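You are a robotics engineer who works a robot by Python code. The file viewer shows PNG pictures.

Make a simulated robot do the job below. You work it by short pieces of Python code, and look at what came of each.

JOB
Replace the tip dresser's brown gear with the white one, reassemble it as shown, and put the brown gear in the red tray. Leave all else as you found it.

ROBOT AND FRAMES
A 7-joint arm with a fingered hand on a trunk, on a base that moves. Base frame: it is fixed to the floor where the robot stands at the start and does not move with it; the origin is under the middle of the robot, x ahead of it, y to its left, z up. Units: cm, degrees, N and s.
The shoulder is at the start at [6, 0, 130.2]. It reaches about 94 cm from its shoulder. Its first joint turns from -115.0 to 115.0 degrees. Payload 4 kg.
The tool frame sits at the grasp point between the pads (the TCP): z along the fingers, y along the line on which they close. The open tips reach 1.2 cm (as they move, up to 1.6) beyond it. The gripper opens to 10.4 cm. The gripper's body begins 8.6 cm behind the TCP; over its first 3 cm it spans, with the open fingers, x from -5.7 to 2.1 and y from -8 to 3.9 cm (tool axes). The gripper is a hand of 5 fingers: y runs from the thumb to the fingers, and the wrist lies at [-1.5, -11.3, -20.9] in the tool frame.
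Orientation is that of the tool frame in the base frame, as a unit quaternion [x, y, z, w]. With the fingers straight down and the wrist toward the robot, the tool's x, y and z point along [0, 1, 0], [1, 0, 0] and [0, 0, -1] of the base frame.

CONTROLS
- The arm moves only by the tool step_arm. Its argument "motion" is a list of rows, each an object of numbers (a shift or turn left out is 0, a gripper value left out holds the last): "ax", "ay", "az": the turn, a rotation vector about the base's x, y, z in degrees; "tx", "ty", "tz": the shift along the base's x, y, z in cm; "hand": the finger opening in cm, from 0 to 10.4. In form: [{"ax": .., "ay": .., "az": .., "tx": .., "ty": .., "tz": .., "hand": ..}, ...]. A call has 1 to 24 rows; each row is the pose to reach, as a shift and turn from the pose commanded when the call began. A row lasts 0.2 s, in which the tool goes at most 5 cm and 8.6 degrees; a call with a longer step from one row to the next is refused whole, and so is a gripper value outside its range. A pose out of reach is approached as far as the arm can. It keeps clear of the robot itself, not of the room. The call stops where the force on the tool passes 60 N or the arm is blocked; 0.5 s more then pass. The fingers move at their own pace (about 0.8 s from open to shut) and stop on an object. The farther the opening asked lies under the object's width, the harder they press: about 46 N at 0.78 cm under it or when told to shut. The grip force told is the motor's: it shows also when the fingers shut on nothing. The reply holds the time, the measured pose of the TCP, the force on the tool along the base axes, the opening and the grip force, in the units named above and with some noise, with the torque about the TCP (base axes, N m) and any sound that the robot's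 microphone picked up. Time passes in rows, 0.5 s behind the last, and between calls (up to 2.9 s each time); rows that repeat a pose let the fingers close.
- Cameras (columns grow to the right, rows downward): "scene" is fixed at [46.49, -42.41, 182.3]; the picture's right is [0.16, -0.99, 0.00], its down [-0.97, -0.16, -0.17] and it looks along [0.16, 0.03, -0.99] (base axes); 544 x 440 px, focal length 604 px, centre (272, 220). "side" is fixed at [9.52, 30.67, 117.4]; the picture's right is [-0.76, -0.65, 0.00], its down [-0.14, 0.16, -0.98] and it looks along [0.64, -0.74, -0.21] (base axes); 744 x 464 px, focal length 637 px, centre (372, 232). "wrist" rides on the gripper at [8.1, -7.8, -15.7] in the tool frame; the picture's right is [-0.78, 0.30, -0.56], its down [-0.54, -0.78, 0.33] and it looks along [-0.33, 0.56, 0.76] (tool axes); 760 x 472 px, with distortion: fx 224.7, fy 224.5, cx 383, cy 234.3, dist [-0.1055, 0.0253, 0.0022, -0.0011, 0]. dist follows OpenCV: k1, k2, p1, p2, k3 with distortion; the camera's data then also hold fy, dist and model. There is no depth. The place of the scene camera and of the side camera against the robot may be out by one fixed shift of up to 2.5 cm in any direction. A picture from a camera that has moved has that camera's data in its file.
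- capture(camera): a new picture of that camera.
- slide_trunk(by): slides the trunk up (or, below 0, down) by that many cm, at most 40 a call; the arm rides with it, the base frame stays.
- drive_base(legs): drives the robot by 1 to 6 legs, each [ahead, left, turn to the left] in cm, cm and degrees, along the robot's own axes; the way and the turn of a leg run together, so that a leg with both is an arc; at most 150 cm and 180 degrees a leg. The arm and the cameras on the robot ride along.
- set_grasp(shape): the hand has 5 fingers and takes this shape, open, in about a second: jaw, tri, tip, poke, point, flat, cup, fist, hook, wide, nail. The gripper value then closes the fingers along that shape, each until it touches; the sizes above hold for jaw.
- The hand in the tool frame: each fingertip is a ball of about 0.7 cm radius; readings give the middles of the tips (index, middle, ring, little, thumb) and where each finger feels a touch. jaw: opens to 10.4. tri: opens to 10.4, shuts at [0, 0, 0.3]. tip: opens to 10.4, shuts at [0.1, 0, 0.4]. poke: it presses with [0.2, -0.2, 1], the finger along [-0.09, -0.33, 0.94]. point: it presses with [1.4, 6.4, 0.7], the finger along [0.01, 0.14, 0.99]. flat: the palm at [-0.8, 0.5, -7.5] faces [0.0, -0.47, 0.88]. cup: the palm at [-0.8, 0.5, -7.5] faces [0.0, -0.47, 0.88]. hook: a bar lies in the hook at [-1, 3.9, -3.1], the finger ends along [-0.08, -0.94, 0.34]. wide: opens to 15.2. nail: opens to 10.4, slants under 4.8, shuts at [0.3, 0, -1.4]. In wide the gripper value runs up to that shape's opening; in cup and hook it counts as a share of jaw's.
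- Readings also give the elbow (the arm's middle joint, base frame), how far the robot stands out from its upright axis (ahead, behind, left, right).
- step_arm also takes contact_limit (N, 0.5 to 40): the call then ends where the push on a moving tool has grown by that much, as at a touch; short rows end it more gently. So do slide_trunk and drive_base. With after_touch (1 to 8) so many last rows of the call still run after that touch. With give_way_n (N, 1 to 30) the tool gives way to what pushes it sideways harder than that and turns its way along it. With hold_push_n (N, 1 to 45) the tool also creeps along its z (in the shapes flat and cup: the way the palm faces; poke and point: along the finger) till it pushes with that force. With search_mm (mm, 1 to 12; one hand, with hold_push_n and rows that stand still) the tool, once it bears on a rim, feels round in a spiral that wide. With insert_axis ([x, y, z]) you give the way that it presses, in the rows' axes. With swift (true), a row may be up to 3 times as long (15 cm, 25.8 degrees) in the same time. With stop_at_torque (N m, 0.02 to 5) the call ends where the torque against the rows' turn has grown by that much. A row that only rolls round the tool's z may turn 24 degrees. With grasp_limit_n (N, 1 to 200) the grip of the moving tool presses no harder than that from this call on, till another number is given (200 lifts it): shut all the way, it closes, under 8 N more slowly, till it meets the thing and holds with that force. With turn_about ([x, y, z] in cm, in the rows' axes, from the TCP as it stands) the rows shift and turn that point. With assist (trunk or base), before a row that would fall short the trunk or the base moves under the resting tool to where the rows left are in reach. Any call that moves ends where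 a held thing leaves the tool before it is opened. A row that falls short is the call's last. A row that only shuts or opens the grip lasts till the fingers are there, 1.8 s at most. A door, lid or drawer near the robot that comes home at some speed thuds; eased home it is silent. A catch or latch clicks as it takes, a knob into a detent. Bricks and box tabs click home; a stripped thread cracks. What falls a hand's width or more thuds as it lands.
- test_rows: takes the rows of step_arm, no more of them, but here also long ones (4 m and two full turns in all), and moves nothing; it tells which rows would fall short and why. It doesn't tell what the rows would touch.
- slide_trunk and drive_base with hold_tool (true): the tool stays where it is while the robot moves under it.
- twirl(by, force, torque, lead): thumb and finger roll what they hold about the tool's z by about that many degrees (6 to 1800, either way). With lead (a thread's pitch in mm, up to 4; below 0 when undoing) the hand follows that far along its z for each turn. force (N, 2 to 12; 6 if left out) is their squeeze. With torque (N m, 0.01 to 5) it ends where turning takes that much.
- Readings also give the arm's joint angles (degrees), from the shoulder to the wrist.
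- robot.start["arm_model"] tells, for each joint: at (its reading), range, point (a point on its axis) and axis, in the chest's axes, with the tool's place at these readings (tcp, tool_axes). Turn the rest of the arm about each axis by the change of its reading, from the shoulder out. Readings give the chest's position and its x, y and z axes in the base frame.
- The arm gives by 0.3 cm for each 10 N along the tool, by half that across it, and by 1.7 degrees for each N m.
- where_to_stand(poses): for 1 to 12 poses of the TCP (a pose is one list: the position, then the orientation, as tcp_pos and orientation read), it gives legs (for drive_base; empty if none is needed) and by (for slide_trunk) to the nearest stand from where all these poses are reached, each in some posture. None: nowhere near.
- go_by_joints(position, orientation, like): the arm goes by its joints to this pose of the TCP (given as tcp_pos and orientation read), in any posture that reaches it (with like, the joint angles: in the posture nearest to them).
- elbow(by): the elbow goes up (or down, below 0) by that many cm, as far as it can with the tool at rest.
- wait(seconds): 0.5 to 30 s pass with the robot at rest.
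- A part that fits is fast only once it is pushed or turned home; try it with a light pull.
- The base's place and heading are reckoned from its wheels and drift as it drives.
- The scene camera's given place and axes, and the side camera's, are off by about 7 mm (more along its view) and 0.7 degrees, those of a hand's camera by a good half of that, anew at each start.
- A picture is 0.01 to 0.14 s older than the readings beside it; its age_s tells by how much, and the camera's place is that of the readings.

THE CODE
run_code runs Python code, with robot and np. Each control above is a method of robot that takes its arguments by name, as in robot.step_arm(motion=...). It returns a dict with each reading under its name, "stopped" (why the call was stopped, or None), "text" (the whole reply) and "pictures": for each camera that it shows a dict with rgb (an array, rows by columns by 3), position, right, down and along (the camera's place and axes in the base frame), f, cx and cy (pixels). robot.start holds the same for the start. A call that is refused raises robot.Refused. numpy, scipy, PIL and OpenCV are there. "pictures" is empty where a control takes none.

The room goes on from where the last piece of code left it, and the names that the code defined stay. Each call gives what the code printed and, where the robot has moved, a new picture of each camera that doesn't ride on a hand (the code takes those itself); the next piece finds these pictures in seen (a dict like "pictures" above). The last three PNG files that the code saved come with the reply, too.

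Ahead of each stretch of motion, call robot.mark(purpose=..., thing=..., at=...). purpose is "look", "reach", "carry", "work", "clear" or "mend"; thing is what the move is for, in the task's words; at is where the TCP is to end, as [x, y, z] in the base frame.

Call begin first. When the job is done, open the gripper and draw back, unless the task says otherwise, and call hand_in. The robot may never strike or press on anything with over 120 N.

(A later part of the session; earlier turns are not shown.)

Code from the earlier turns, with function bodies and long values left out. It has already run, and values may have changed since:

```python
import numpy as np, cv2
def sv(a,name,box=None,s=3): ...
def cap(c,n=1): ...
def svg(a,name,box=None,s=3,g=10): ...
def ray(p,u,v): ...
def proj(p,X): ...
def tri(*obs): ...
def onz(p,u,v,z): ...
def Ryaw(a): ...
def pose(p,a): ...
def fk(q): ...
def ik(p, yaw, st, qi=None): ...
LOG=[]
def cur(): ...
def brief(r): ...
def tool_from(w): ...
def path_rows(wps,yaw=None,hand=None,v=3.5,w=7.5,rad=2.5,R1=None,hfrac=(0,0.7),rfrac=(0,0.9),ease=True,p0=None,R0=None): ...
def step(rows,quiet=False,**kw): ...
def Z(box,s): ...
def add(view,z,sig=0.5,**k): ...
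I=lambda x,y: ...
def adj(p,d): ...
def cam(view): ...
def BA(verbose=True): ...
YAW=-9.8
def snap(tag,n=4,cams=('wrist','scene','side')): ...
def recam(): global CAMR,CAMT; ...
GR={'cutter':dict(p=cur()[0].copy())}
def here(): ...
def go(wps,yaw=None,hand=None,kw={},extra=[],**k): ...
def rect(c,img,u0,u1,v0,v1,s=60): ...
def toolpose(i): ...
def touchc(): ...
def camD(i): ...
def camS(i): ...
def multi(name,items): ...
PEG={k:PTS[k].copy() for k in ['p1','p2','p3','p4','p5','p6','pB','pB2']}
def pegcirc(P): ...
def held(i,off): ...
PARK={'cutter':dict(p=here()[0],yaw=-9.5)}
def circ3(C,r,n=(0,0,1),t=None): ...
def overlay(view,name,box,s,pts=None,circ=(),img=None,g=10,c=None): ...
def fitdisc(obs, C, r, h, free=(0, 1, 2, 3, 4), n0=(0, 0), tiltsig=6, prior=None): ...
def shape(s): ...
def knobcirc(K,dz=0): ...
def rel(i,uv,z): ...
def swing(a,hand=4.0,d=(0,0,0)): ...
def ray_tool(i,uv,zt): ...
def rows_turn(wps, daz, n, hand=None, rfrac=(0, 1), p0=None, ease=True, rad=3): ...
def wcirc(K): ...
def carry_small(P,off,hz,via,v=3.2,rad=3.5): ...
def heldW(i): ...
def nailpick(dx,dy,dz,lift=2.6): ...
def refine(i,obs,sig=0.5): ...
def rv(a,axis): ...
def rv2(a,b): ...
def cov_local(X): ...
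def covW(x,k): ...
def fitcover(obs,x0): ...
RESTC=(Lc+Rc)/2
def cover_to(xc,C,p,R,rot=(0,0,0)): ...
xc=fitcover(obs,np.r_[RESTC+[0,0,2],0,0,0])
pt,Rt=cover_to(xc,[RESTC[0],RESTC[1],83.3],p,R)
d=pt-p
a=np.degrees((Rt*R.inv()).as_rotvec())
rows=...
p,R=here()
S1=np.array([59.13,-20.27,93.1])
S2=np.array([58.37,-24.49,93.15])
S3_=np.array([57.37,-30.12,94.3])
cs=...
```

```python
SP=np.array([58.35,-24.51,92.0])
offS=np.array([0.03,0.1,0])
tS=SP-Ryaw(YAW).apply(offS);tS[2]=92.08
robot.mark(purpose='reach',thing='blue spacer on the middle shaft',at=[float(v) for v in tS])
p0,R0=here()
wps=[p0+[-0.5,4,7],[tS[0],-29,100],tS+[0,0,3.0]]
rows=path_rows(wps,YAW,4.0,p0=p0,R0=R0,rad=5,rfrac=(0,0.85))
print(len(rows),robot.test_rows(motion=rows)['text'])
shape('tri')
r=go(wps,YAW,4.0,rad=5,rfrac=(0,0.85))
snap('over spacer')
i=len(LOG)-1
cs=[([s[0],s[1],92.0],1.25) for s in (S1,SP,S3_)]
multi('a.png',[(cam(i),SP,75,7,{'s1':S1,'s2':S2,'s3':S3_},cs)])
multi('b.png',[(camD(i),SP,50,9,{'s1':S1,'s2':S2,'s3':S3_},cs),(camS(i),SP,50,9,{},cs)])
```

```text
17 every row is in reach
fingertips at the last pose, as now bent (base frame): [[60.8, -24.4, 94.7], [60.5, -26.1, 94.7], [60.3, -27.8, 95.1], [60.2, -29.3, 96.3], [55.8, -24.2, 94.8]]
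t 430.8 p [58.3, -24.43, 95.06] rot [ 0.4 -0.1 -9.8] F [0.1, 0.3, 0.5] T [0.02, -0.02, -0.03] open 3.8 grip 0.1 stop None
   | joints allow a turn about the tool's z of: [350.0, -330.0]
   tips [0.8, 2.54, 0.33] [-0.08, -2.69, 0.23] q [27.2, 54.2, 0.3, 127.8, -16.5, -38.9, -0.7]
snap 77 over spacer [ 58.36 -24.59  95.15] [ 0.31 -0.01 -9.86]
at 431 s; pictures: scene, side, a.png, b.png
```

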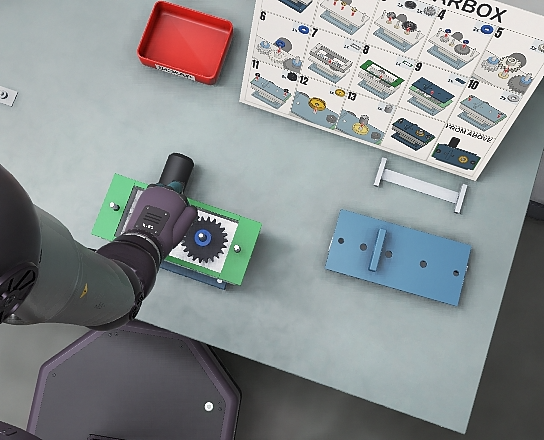

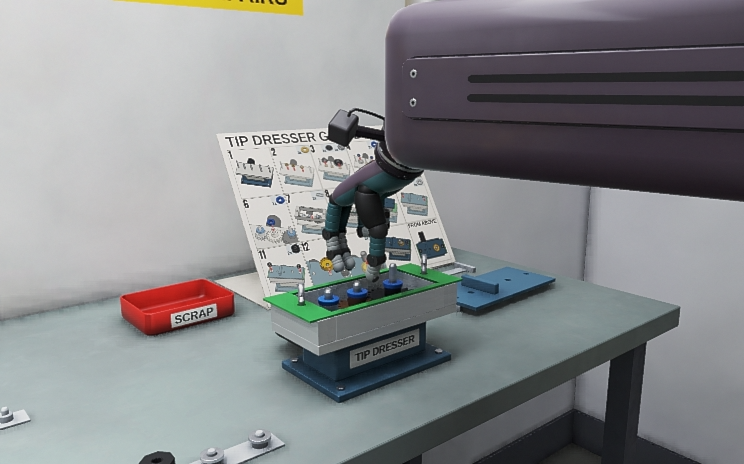

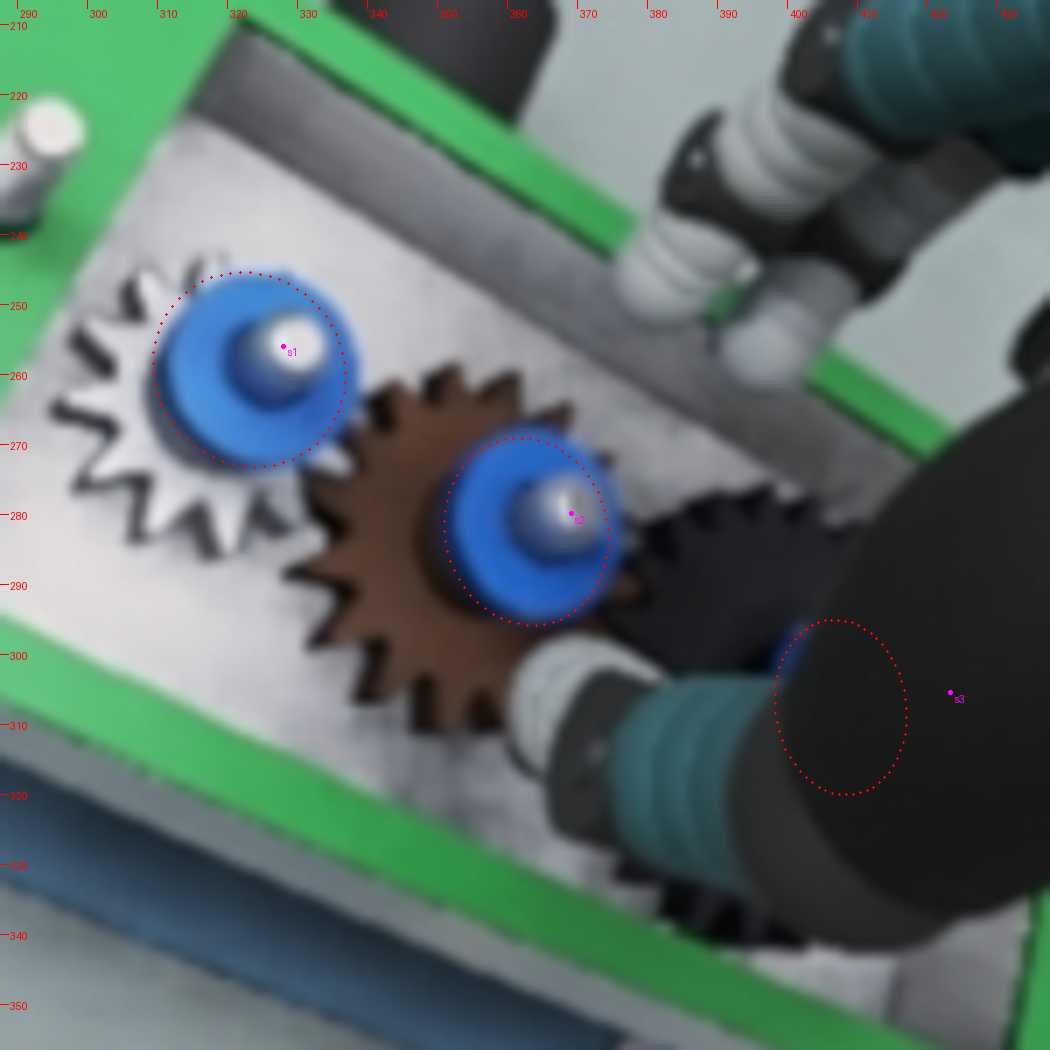

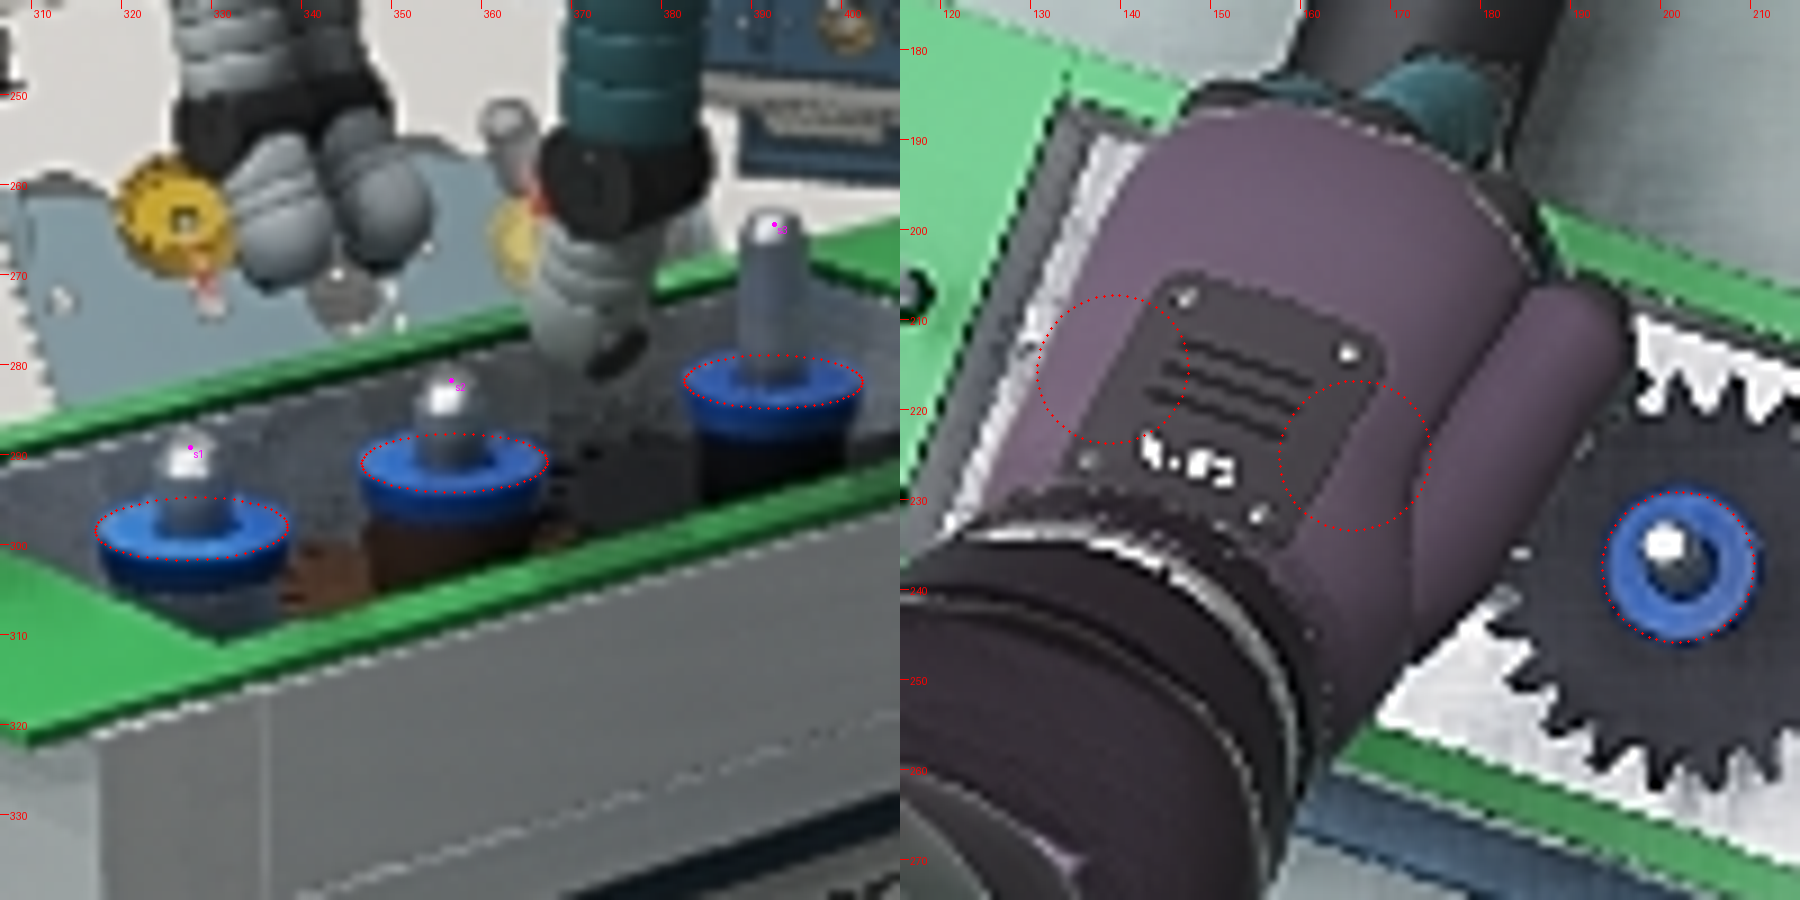

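```python
def mz(c,X,half,s):
    u,v=proj(c,X);return Z((int(u-half),int(v-half)),s)
zw=mz(cam(77),SP,75,7)
X,o=rel(77,zw(538,525),92.0);print(X,o)
p,R=toolpose(77)
d=X-Ryaw(YAW).apply(offS)-p;d[2]=92.08-(p[2]+cur()[0][2])/2;print(d)
rows=[dict(tx=d[0]*f,ty=d[1]*f,tz=d[2]*g,hand=h) for f,g,h in [(.5,.2,3.8),(1,.55,3.5),(1,.85,3.2),(1,1,3.0)]]
step(rows)
r=step([dict(hand=2.4),dict(hand=1.9),dict(hand=1.5),dict(hand=1.5),dict(hand=1.5)],grasp_limit_n=5)
snap('spacer grip')
i=len(LOG)-1
multi('a.png',[(cam(i),SP,55,9,{'s2':S2},[(SP,1.25)]),(camD(i),SP,45,11,{'s2':S2},[(SP,1.25)])])
```

```text
[ 58.46 -24.63  92.  ] [-0.04  0.1   3.15]
[-0.01 -0.05 -3.03]
t 432.2 p [58.33, -24.71, 92.15] rot [ 0.4 -0.1 -9.8] F [-0.5, -0.1, -0.3] T [0.01, 0.02, -0.01] open 3.0 grip 0.1 stop None
   | joints allow a turn about the tool's z of: [350.0, -320.0]
   tips [0.83, 2.06, 0.26] [0.03, -2.36, 0.35] q [26.9, 60.3, -0.1, 124.7, -15.9, -42.0, -1.5]
t 434.2 p [58.28, -24.7, 92.16] rot [ 0.4 -0.1 -9.8] F [-2.3, 0.3, 1.3] T [-0.04, -0.03, 0.01] open 1.94 grip 5.3 stop None
   | mean force: [-1.0, -0.02, 0.15]
   | touch: [[0.75, 1.02, 0.43], [-0.59, 1.02, 0.24], -, -, [0.1, -1.19, 0.29]]
   | joints allow a turn about the tool's z of: [350.0, -320.0]
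   tips [0.88, 1.59, 0.42] [0.04, -1.81, 0.34] q [26.9, 60.2, -0.1, 124.8, -15.9, -41.9, -1.5]
snap 78 spacer grip [ 58.55 -24.64  92.01] [ 0.42 -0.03 -9.95]
at 434 s; pictures: scene, side, a.png
```

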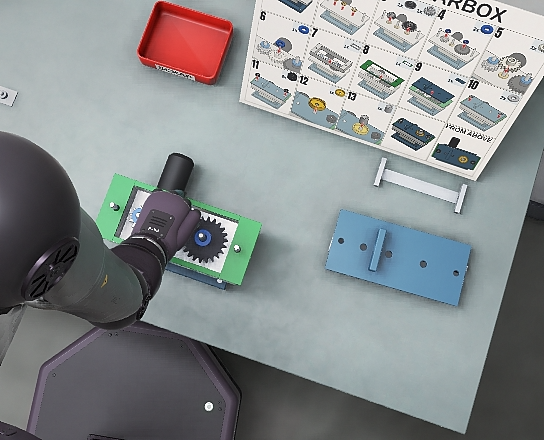

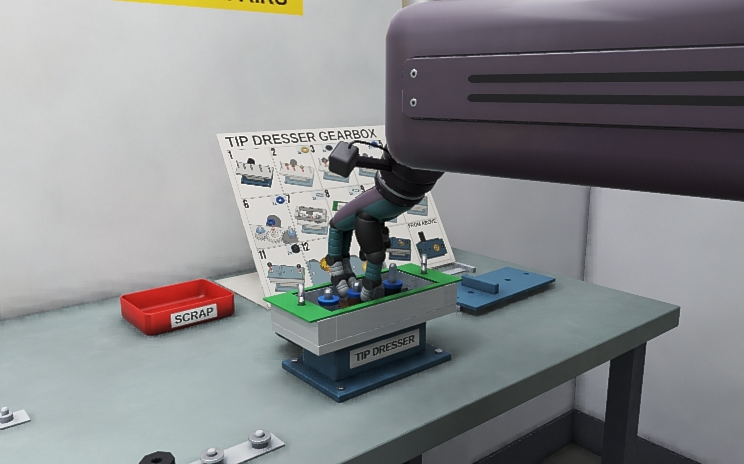

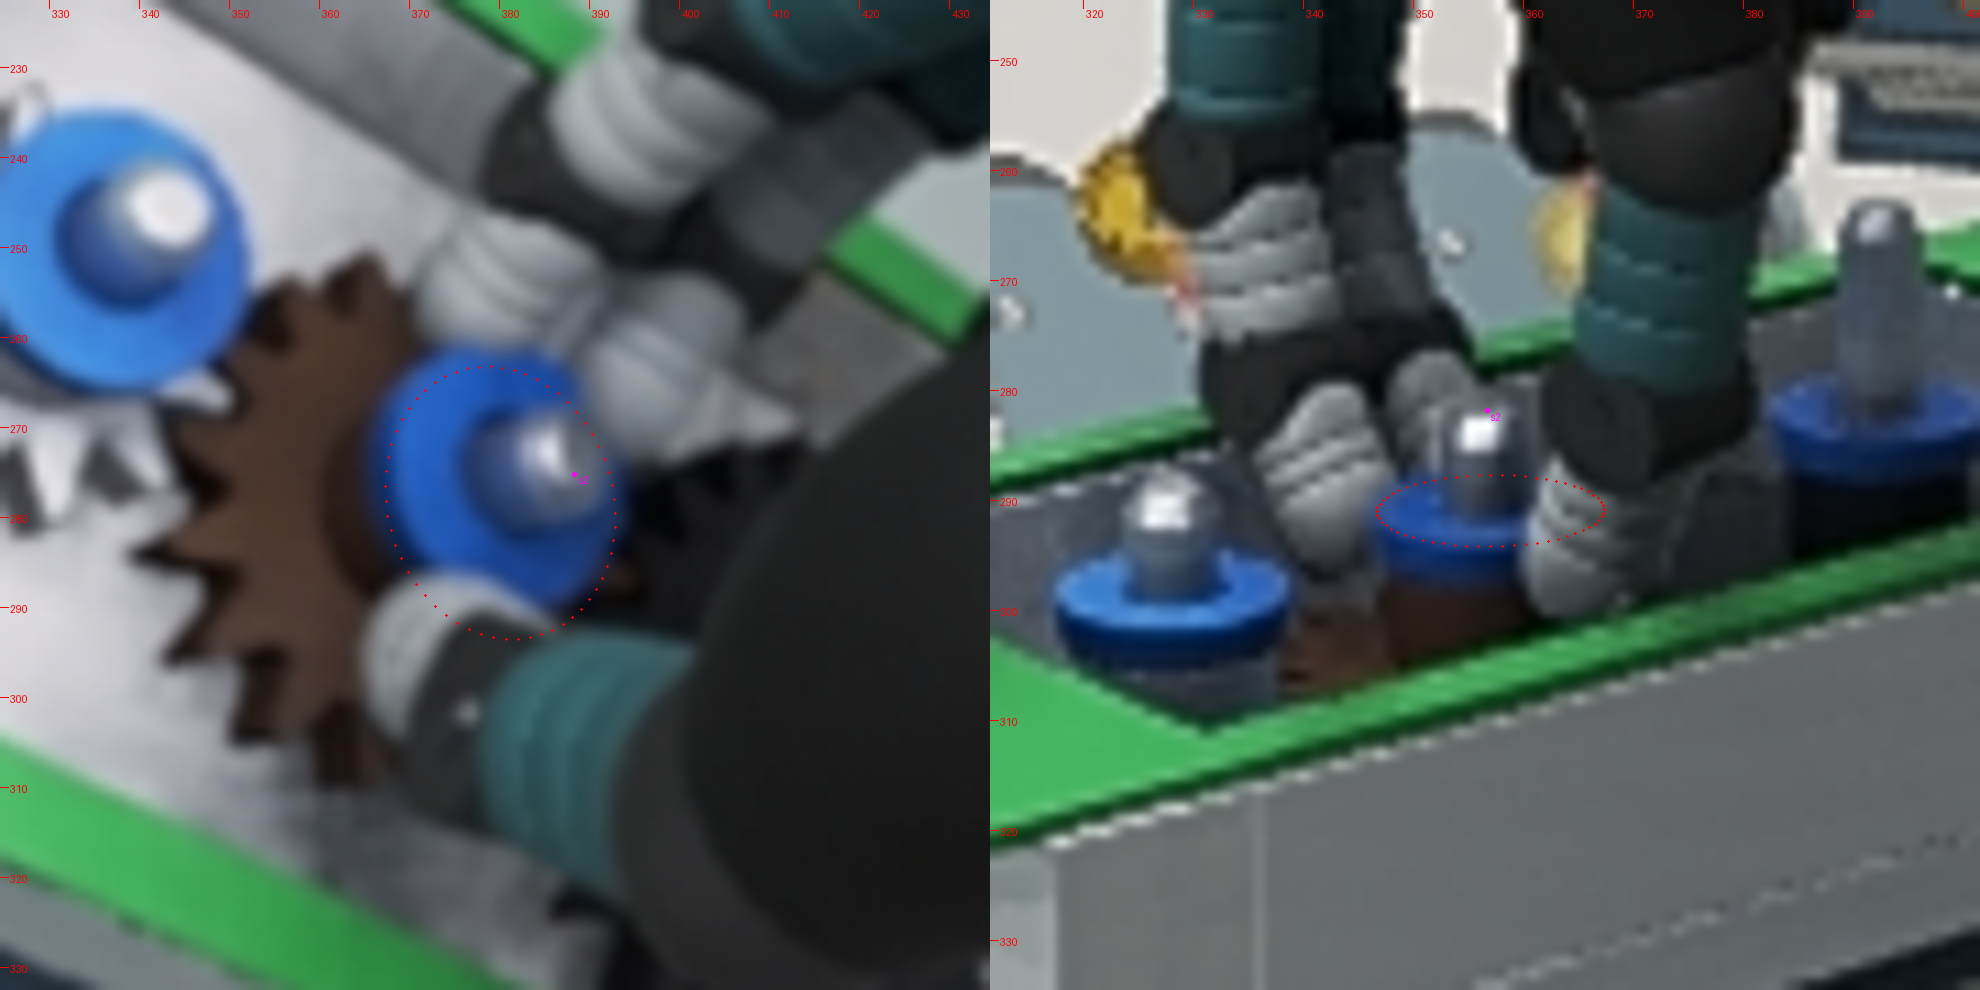

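```python
GR['spacer']={'p':here()[0]}
robot.mark(purpose='carry',thing='blue spacer to a free peg',at=[77.3,9.2,83.4])
r=step([dict(tx=-0.04,tz=z) for z in (.15,.4,.8,1.3,1.9,2.4)])
snap('spacer up')
i=len(LOG)-1
X=held(i,[0,0.1,0.08])
multi('a.png',[(cam(i),X,55,9,{'s2':S2},[(X,1.25)]),(camD(i),X,45,11,{'s2':S2},[(X,1.25)])])
```

```text
t 435.9 p [58.39, -24.61, 94.58] rot [ 0.4 -0.1 -9.8] F [-0.6, 0.8, 0.9] T [-0.01, 0.02, -0.03] open 1.73 grip 4.6 stop None
   | touch: [[0.66, 1.12, 0.41], [-0.64, 1.1, 0.38], -, -, [0.18, -1.06, 0.37]]
   | joints allow a turn about the tool's z of: [350.0, -320.0]
   tips [0.83, 1.72, 0.37] [0.07, -1.7, 0.25] q [27.3, 55.6, 0.1, 127.0, -16.6, -39.5, -0.8]
snap 79 spacer up [ 58.33 -24.68  94.43] [ 0.34  0.04 -9.94]
at 436 s; pictures: scene, side, a.png
```

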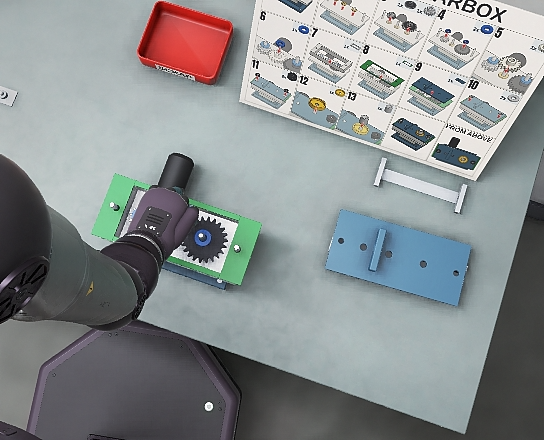

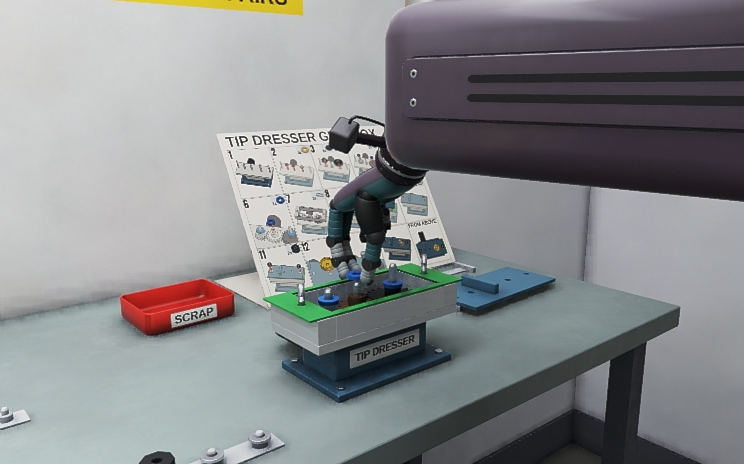

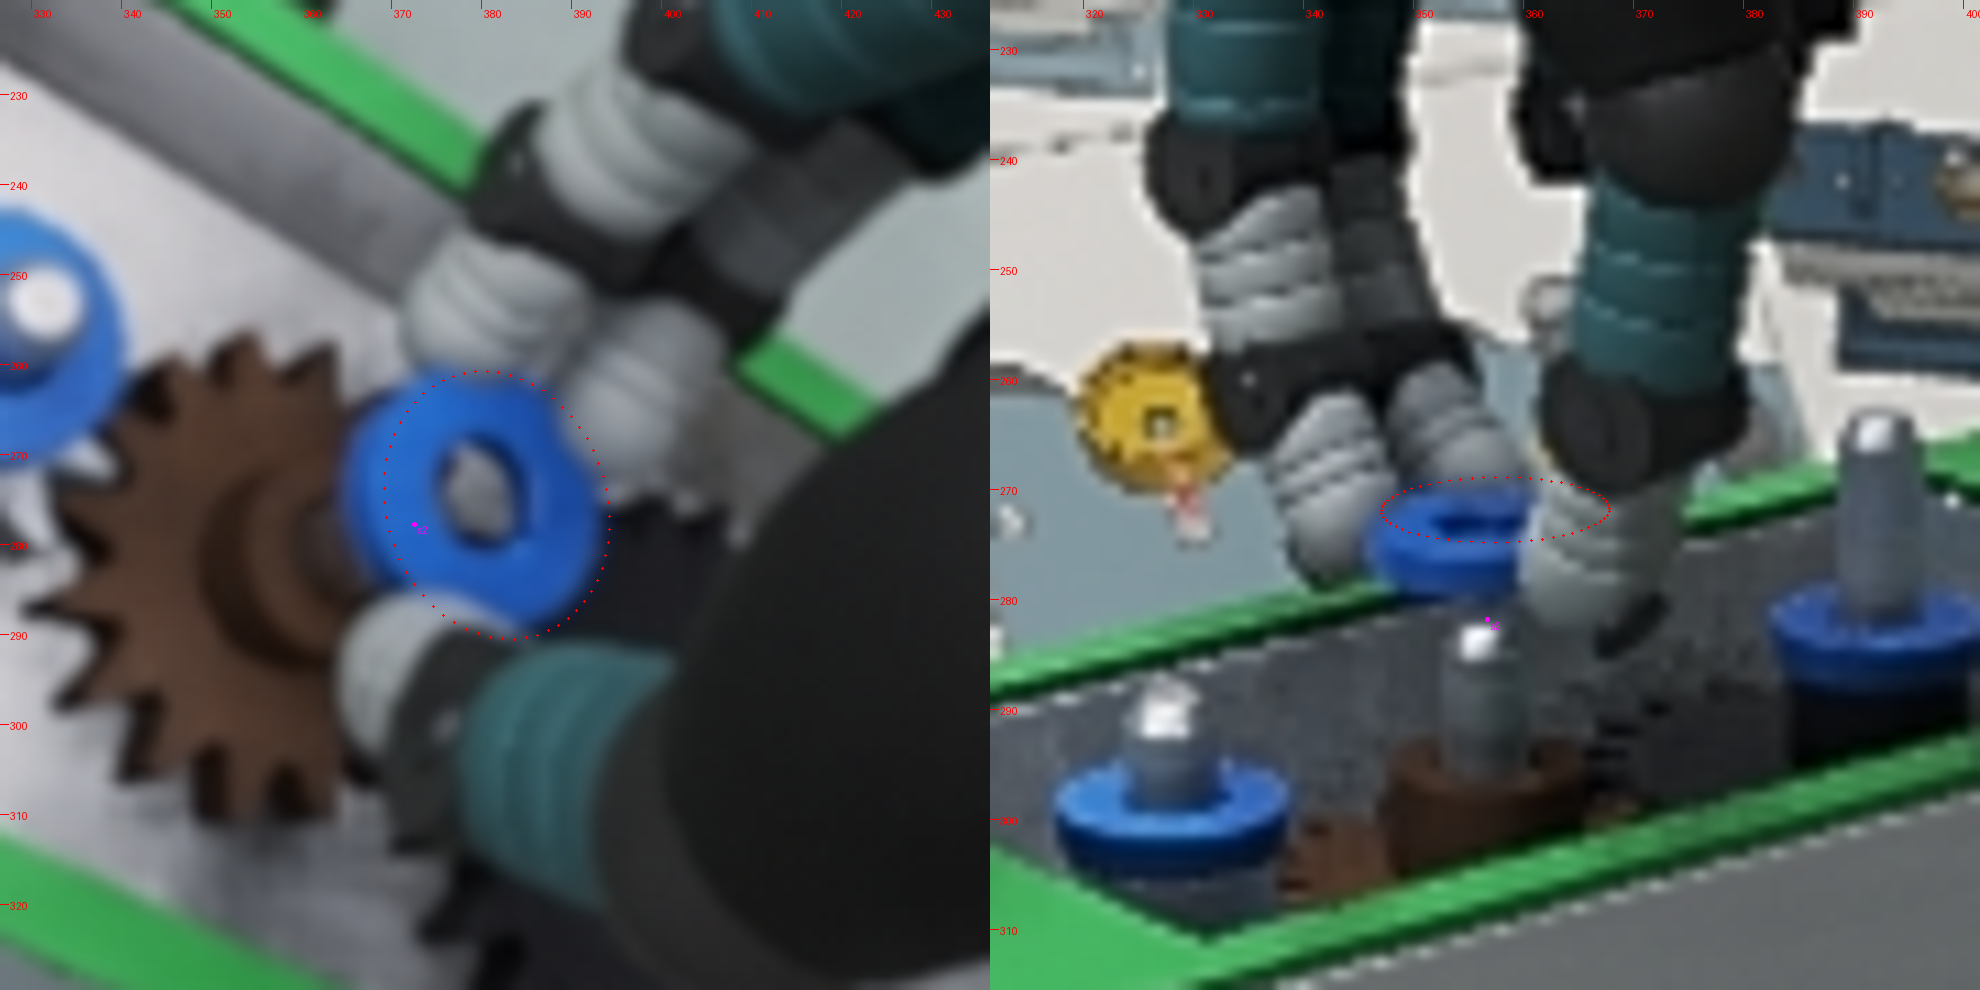

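```python
i=79;X=held(i,[0,0.1,0.08])
zw=mz(cam(i),X,55,9);zd=mz(camD(i),X,45,11)
Xs,e=tri((cam(i),*zw(483,490)),(camD(i),*zd(482,521)));p,R=toolpose(i);o=R.inv().apply(Xs-p);print(Xs,e,o)
UVS=zw(483,490);print(UVS,[ray_tool(i,UVS,z).round(2) for z in (0.1,0.2,0.3)])
offS=ray_tool(i,UVS,0.2)
P=PEG['pB'];t=P-Ryaw(YAW).apply(offS*[1,1,0]);t[2]=83.64+0.7+0.7
p0,R0=here()
wps=[p0+[0.5,0,3.5],[66,-12,97.5],t+[-1,-2,6],t]
rows=path_rows(wps,YAW,None,p0=p0,R0=R0,rad=5,v=3.5);print(len(rows),robot.test_rows(motion=rows)['text'])
svg(LOG[56]['wrist']['rgb'],'a.png',(0,0,500,300),3,20)
svg(LOG[14]['wrist']['rgb'],'b.png',(200,50,500,300),4,20)
```

```text
[ 58.55 -24.52  94.24] [0.04 0.04] [0.2  0.2  0.19]
(380.1666666666667, 273.94444444444446) [array([0.21, 0.13, 0.1 ]), array([0.16, 0.18, 0.2 ]), array([0.11, 0.23, 0.3 ])]
17 every row is in reach
fingertips at the last pose, as now bent (base frame): [[78.9, 9.6, 84.6], [78.5, 7.9, 84.6], [76.1, 6.7, 91.4], [75.8, 5.5, 91.9], [75.4, 9.5, 84.7]]
at 436 s; pictures: scene, side, a.png, b.png
```

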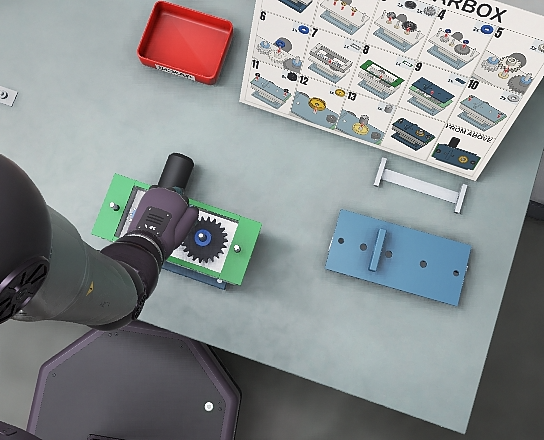

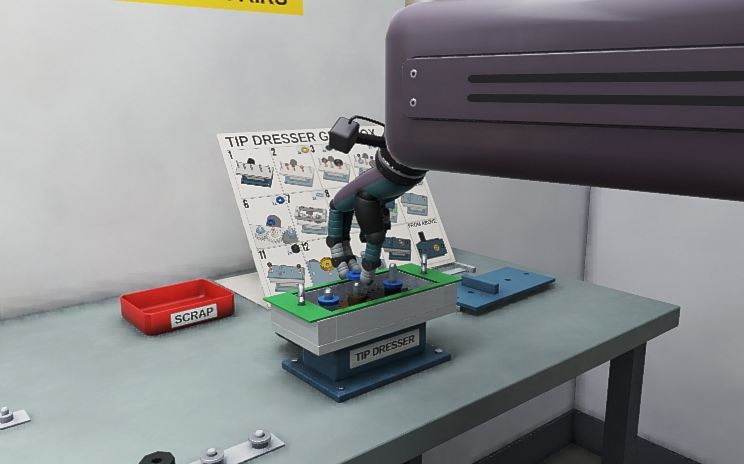

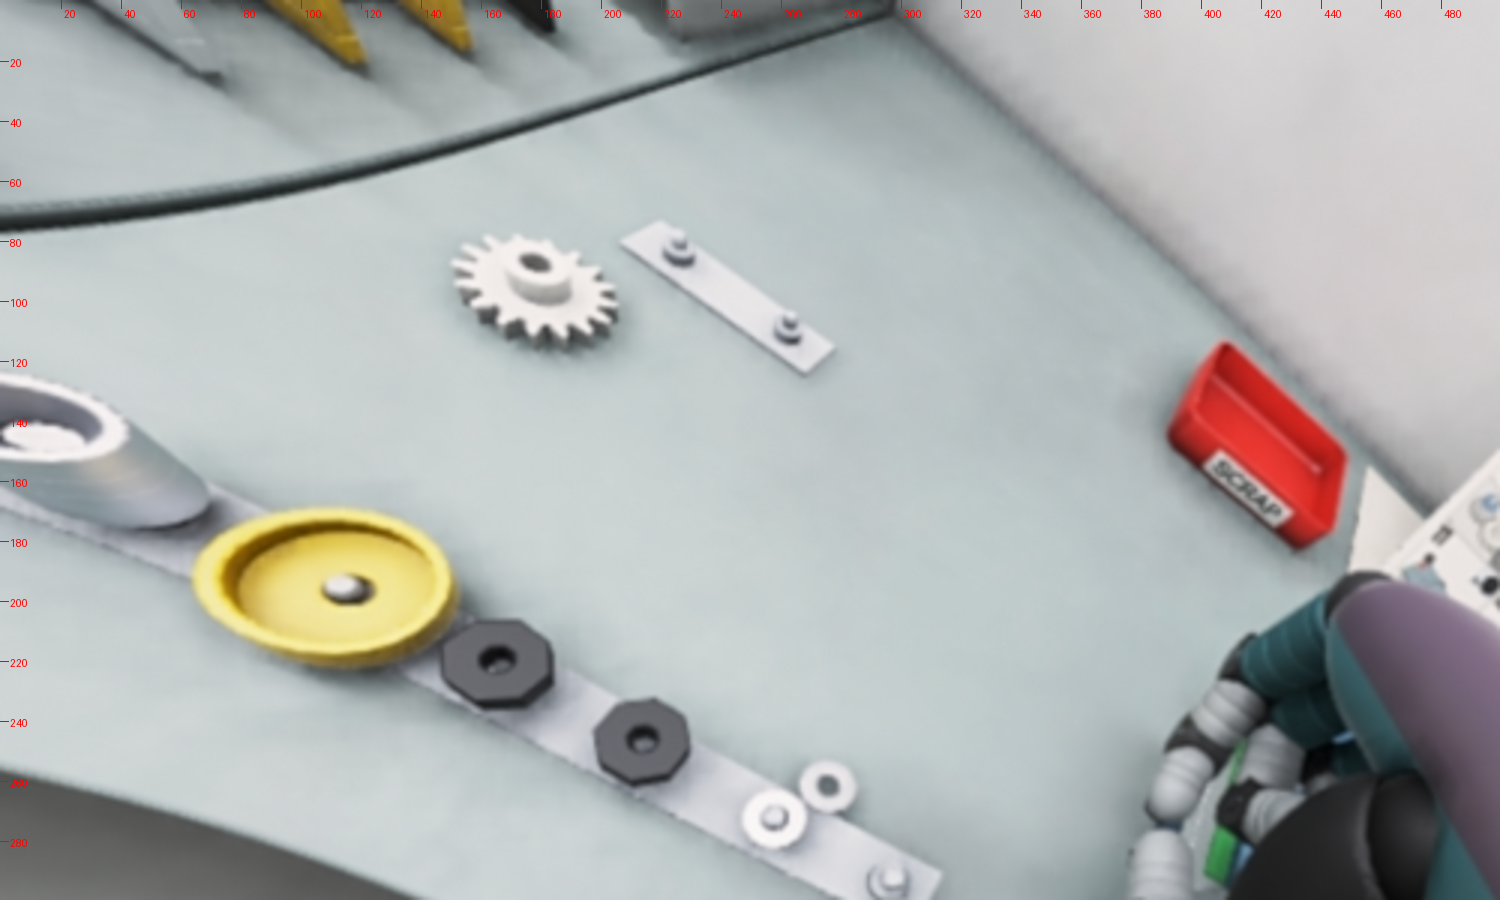

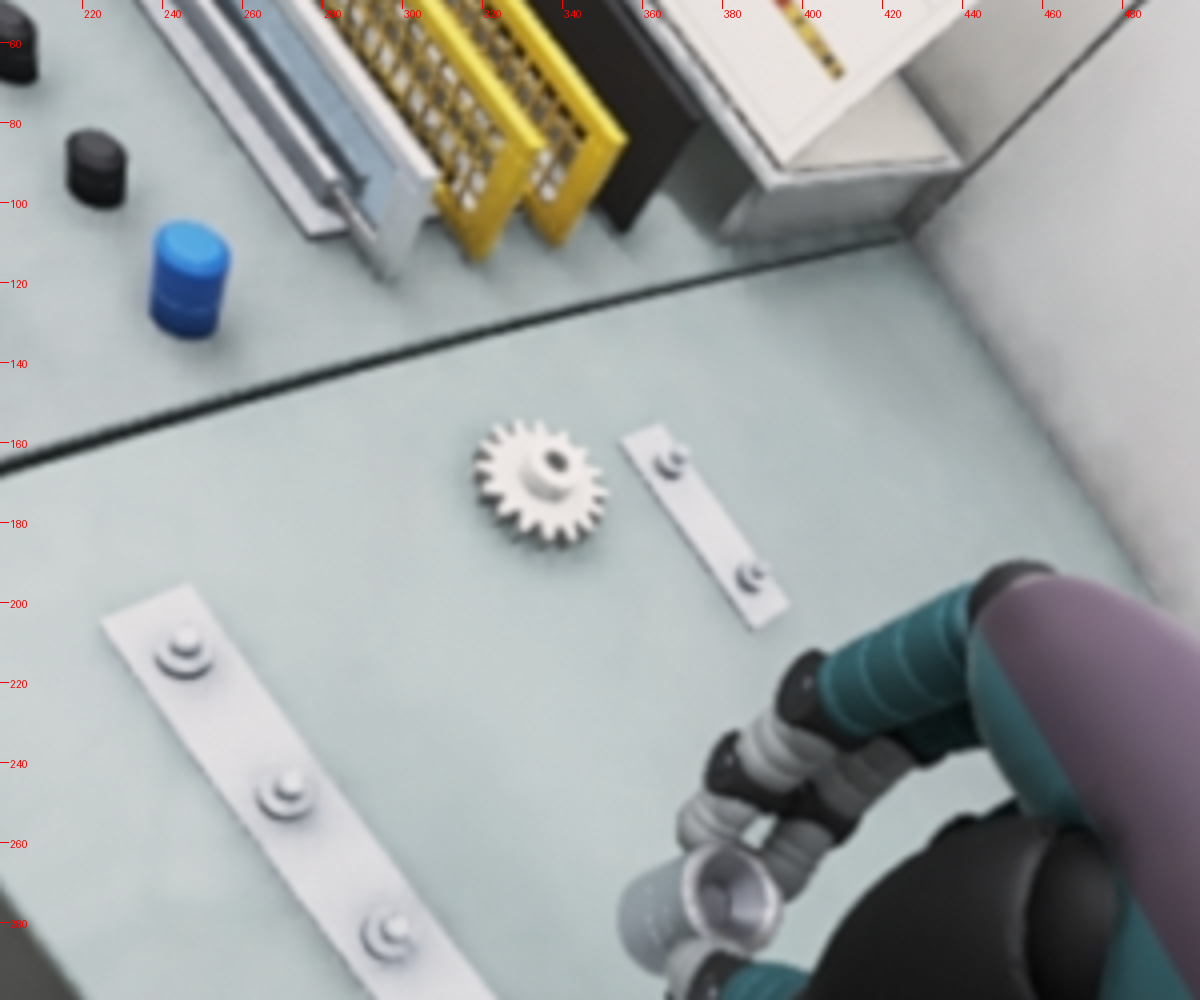

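```python
t[2]=86.6
wps=[p0+[0.5,0,3.5],[66,-12,97.5],t+[-1,-2,4.5],t]
r=go(wps,YAW,rad=5,v=3.5)
snap('spacer over pB')
i=len(LOG)-1
X=held(i,offS)
multi('a.png',[(cam(i),PEG['pB']+[0,3,0],85,7,{'pB':PEG['pB'],'pB2':PEG['pB2'],'s':X},[(X,1.25),(PEG['pB'],.4),(PEG['pB']-[0,0,.8],.75),(PEG['pB2'],.4),(PEG['pB2']-[0,0,.8],.75)])])
```

```text
t 440.5 p [77.15, 9.01, 86.67] rot [ -0.2  -0.1 -10. ] F [1.2, -0.6, -0.3] T [0.02, -0.02, 0.01] open 1.9 grip 5.0 stop None
   | touch: [[0.63, 1.23, 0.47], [-0.54, 1.17, 0.29], -, -, [0.1, -1.04, 0.31]]
   | joints allow a turn about the tool's z of: [0.0, -150.0]
   tips [0.83, 1.72, 0.37] [-0.04, -1.72, 0.31] q [-44.3, 79.1, -25.4, 80.9, 65.3, -5.0, -11.8]
snap 80 spacer over pB [77.18  9.18 86.55] [-0.18 -0.1  -9.99]
at 440 s; pictures: scene, side, a.png
```

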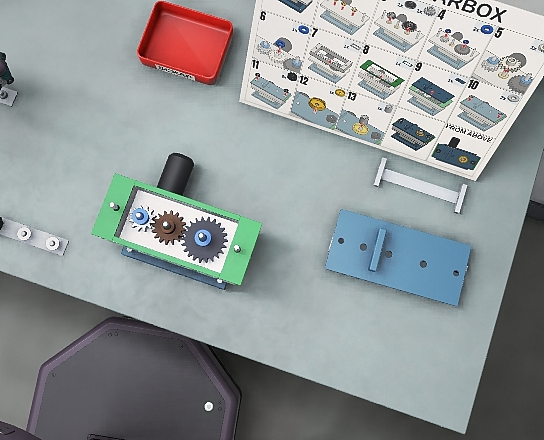

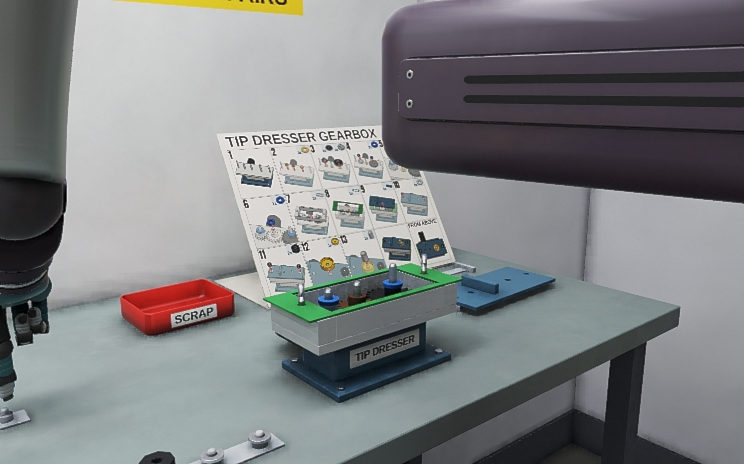

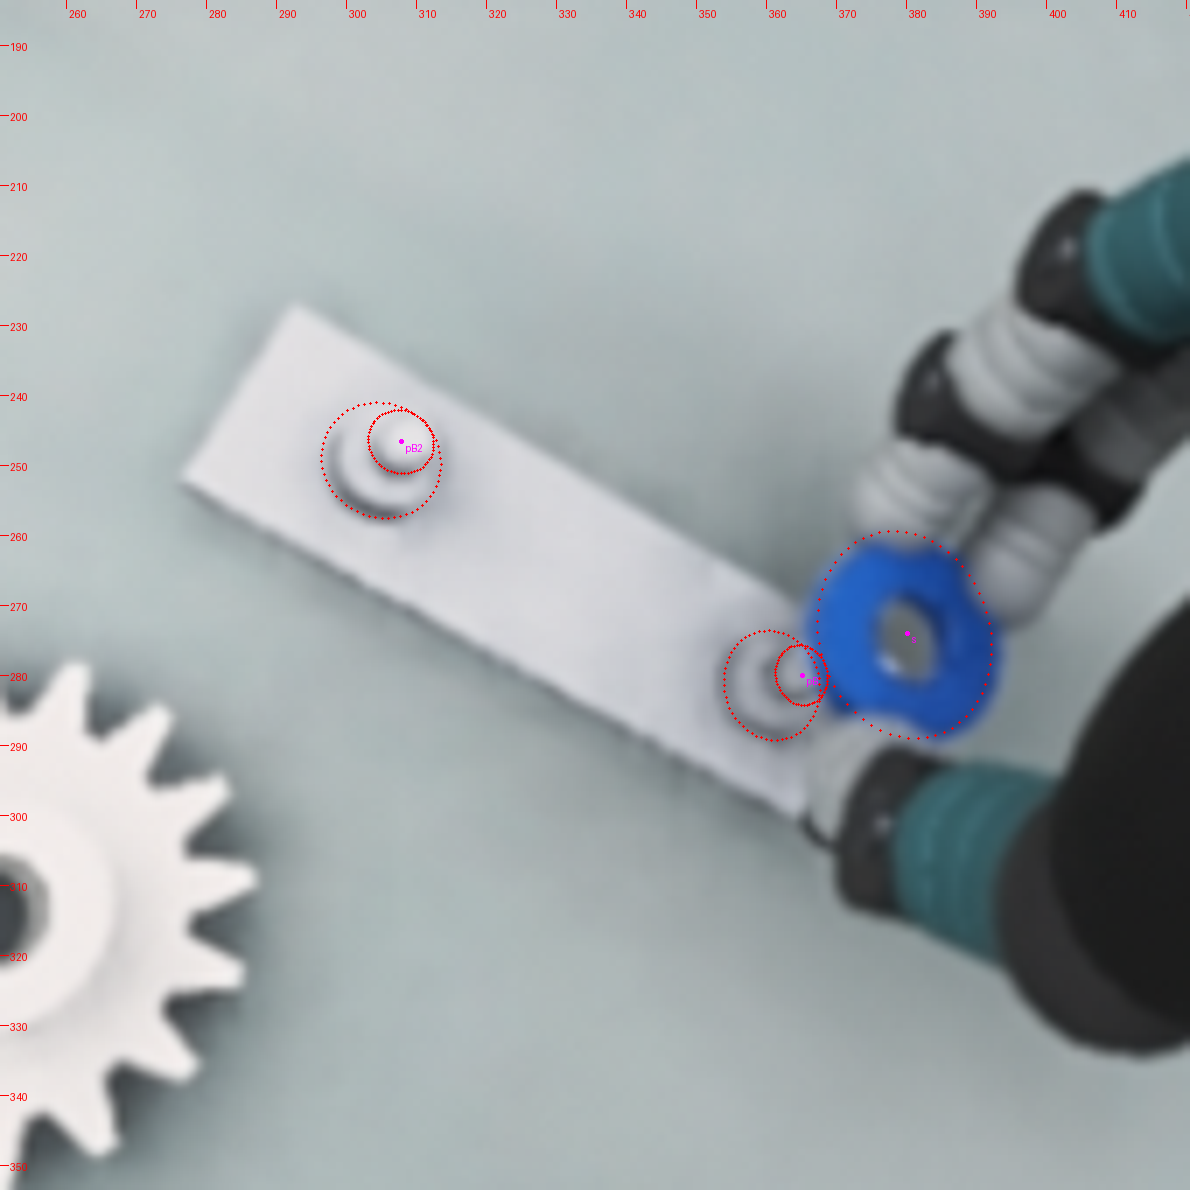

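```python
i=80;zw=mz(cam(i),PEG['pB']+[0,3,0],85,7)
UVS=zw(909,637);offS=ray_tool(i,UVS,0.2);Xs=held(i,offS)
Xp=onz(cam(i),*zw(806,676),83.64);print(Xs,Xp,offS)
d=Xp-Xs;dz=82.84+0.5-Xs[2];print(d,dz)
step([dict(tx=d[0]*f,ty=d[1]*f,tz=z) for f,z in [(.6,-.5),(1,-1.2),(1,-1.8)]],quiet=True)
r=step([dict(tz=z) for z in np.arange(-.3,dz+1.8-.35,-.3)],contact_limit=2.2)
snap('spacer on pB')
i=len(LOG)-1
X=held(i,offS)
multi('a.png',[(cam(i),PEG['pB'],55,9,{'pB':PEG['pB'],'s':X},[(X,1.25),(PEG['pB'],.4)]),(camD(i),PEG['pB']+[0,-3,0],30,12,{'pB':PEG['pB']},[(X,1.25)])])
```

```text
[77.35  9.27 86.35] [77.38  9.13 83.64] [0.12 0.14 0.2 ]
[ 0.03 -0.14 -2.71] -3.007307671861696
t 443.3 p [77.27, 8.95, 83.66] rot [ -0.2  -0.1 -10. ] F [0.3, -0.4, 0.6] T [0.01, 0.03, 0.0] open 1.8 grip 5.2 stop stopped in row 5: the force on the tool changed by as much as was asked; the commanded pose now lies on the row's line, as far along as the tool got
   | touch: [[0.66, 1.09, 0.44], [-0.55, 1.0, 0.25], -, -, [0.23, -1.12, 0.29]]
   | joints allow a turn about the tool's z of: [0.0, -140.0]
   | stopped in row 5: the force on the tool changed by as much as was asked; the commanded pose now lies on the row's line, as far along as the tool got
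   tips [0.83, 1.53, 0.48] [0.09, -1.72, 0.28] q [-42.4, 83.0, -23.2, 77.5, 64.2, -7.0, -11.1]
snap 81 spacer on pB [77.34  9.03 83.57] [-0.28 -0.1  -9.91]
at 443 s; pictures: scene, side, a.png
```

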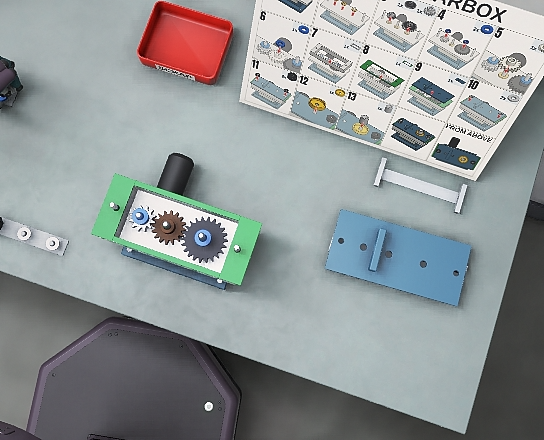

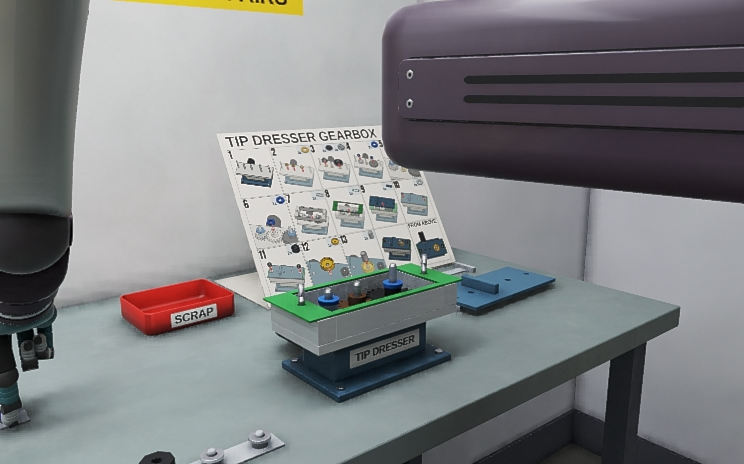

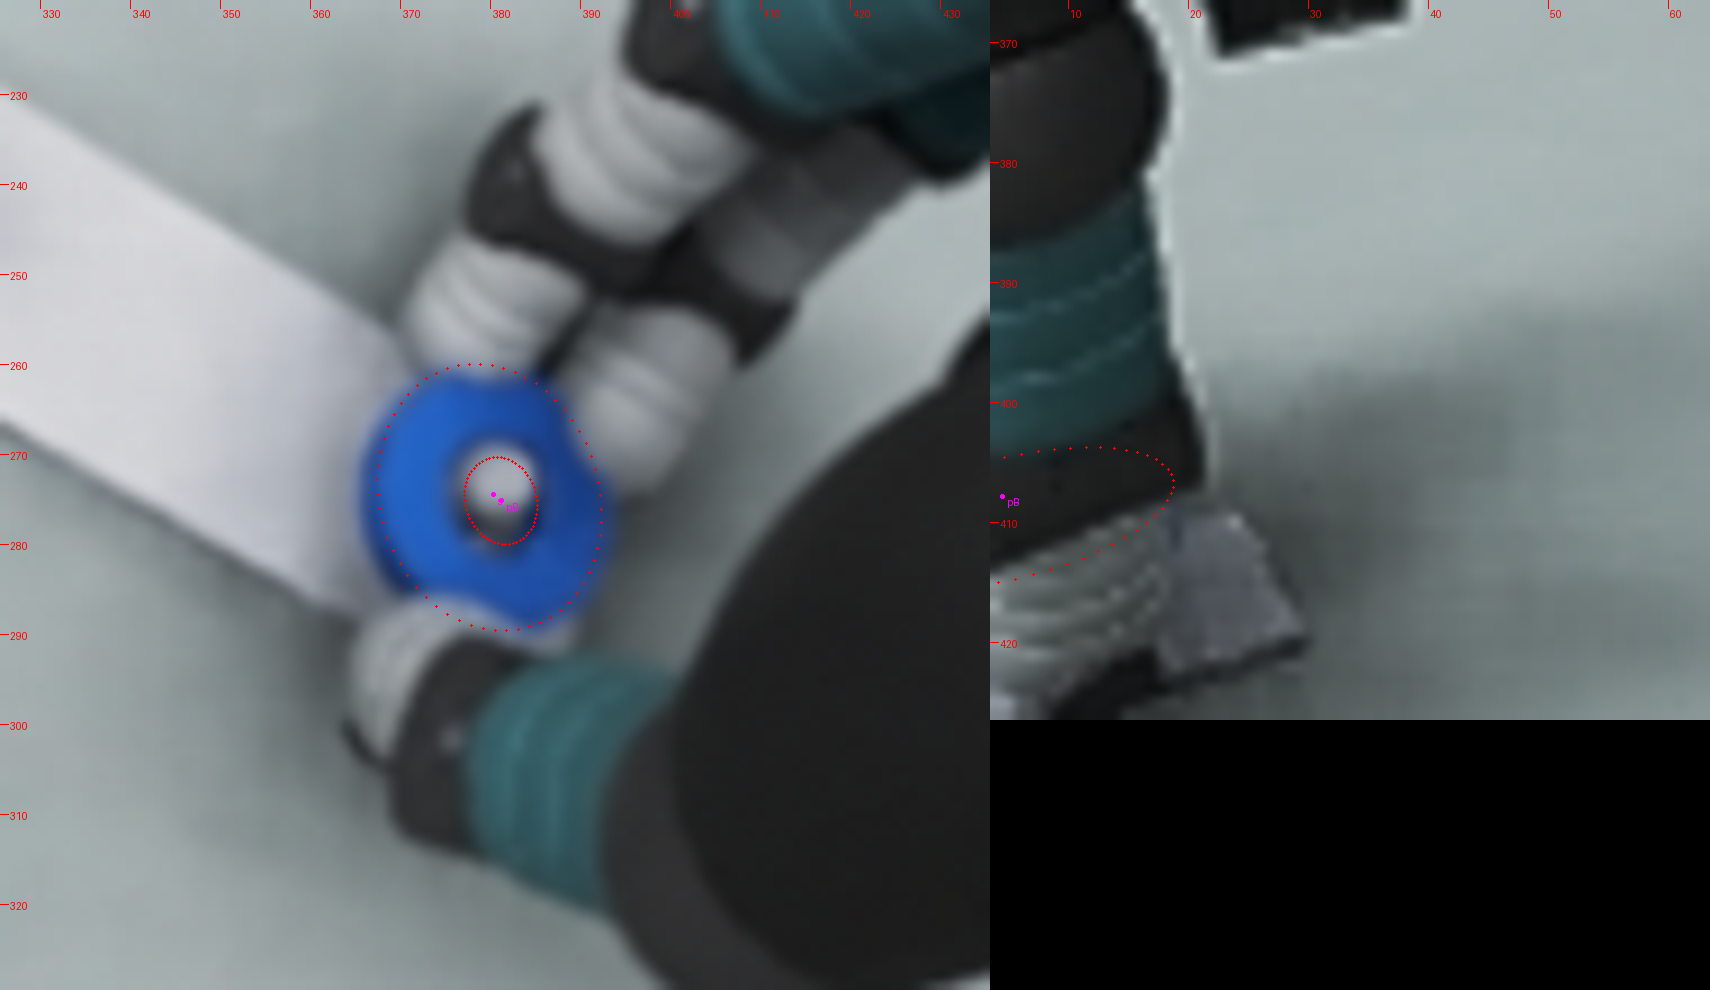

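```python
PARK['spacer']={'p':here()[0],'yaw':YAW}
svg(LOG[80]['wrist']['rgb'],'a.png',(200,265,300,365),10,10)
svg(LOG[81]['wrist']['rgb'],'b.png',(185,255,305,375),9,10)
e=snap('gearbox open',n=12,cams=('wrist','scene','side'))
svg(e['scene']['rgb'],'c.png',(115,190,245,280),11,10)
```

```text
snap 82 gearbox open [77.34  9.03 83.57] [-0.28 -0.1  -9.91]
at 443 s; pictures: a.png, b.png, c.png
```

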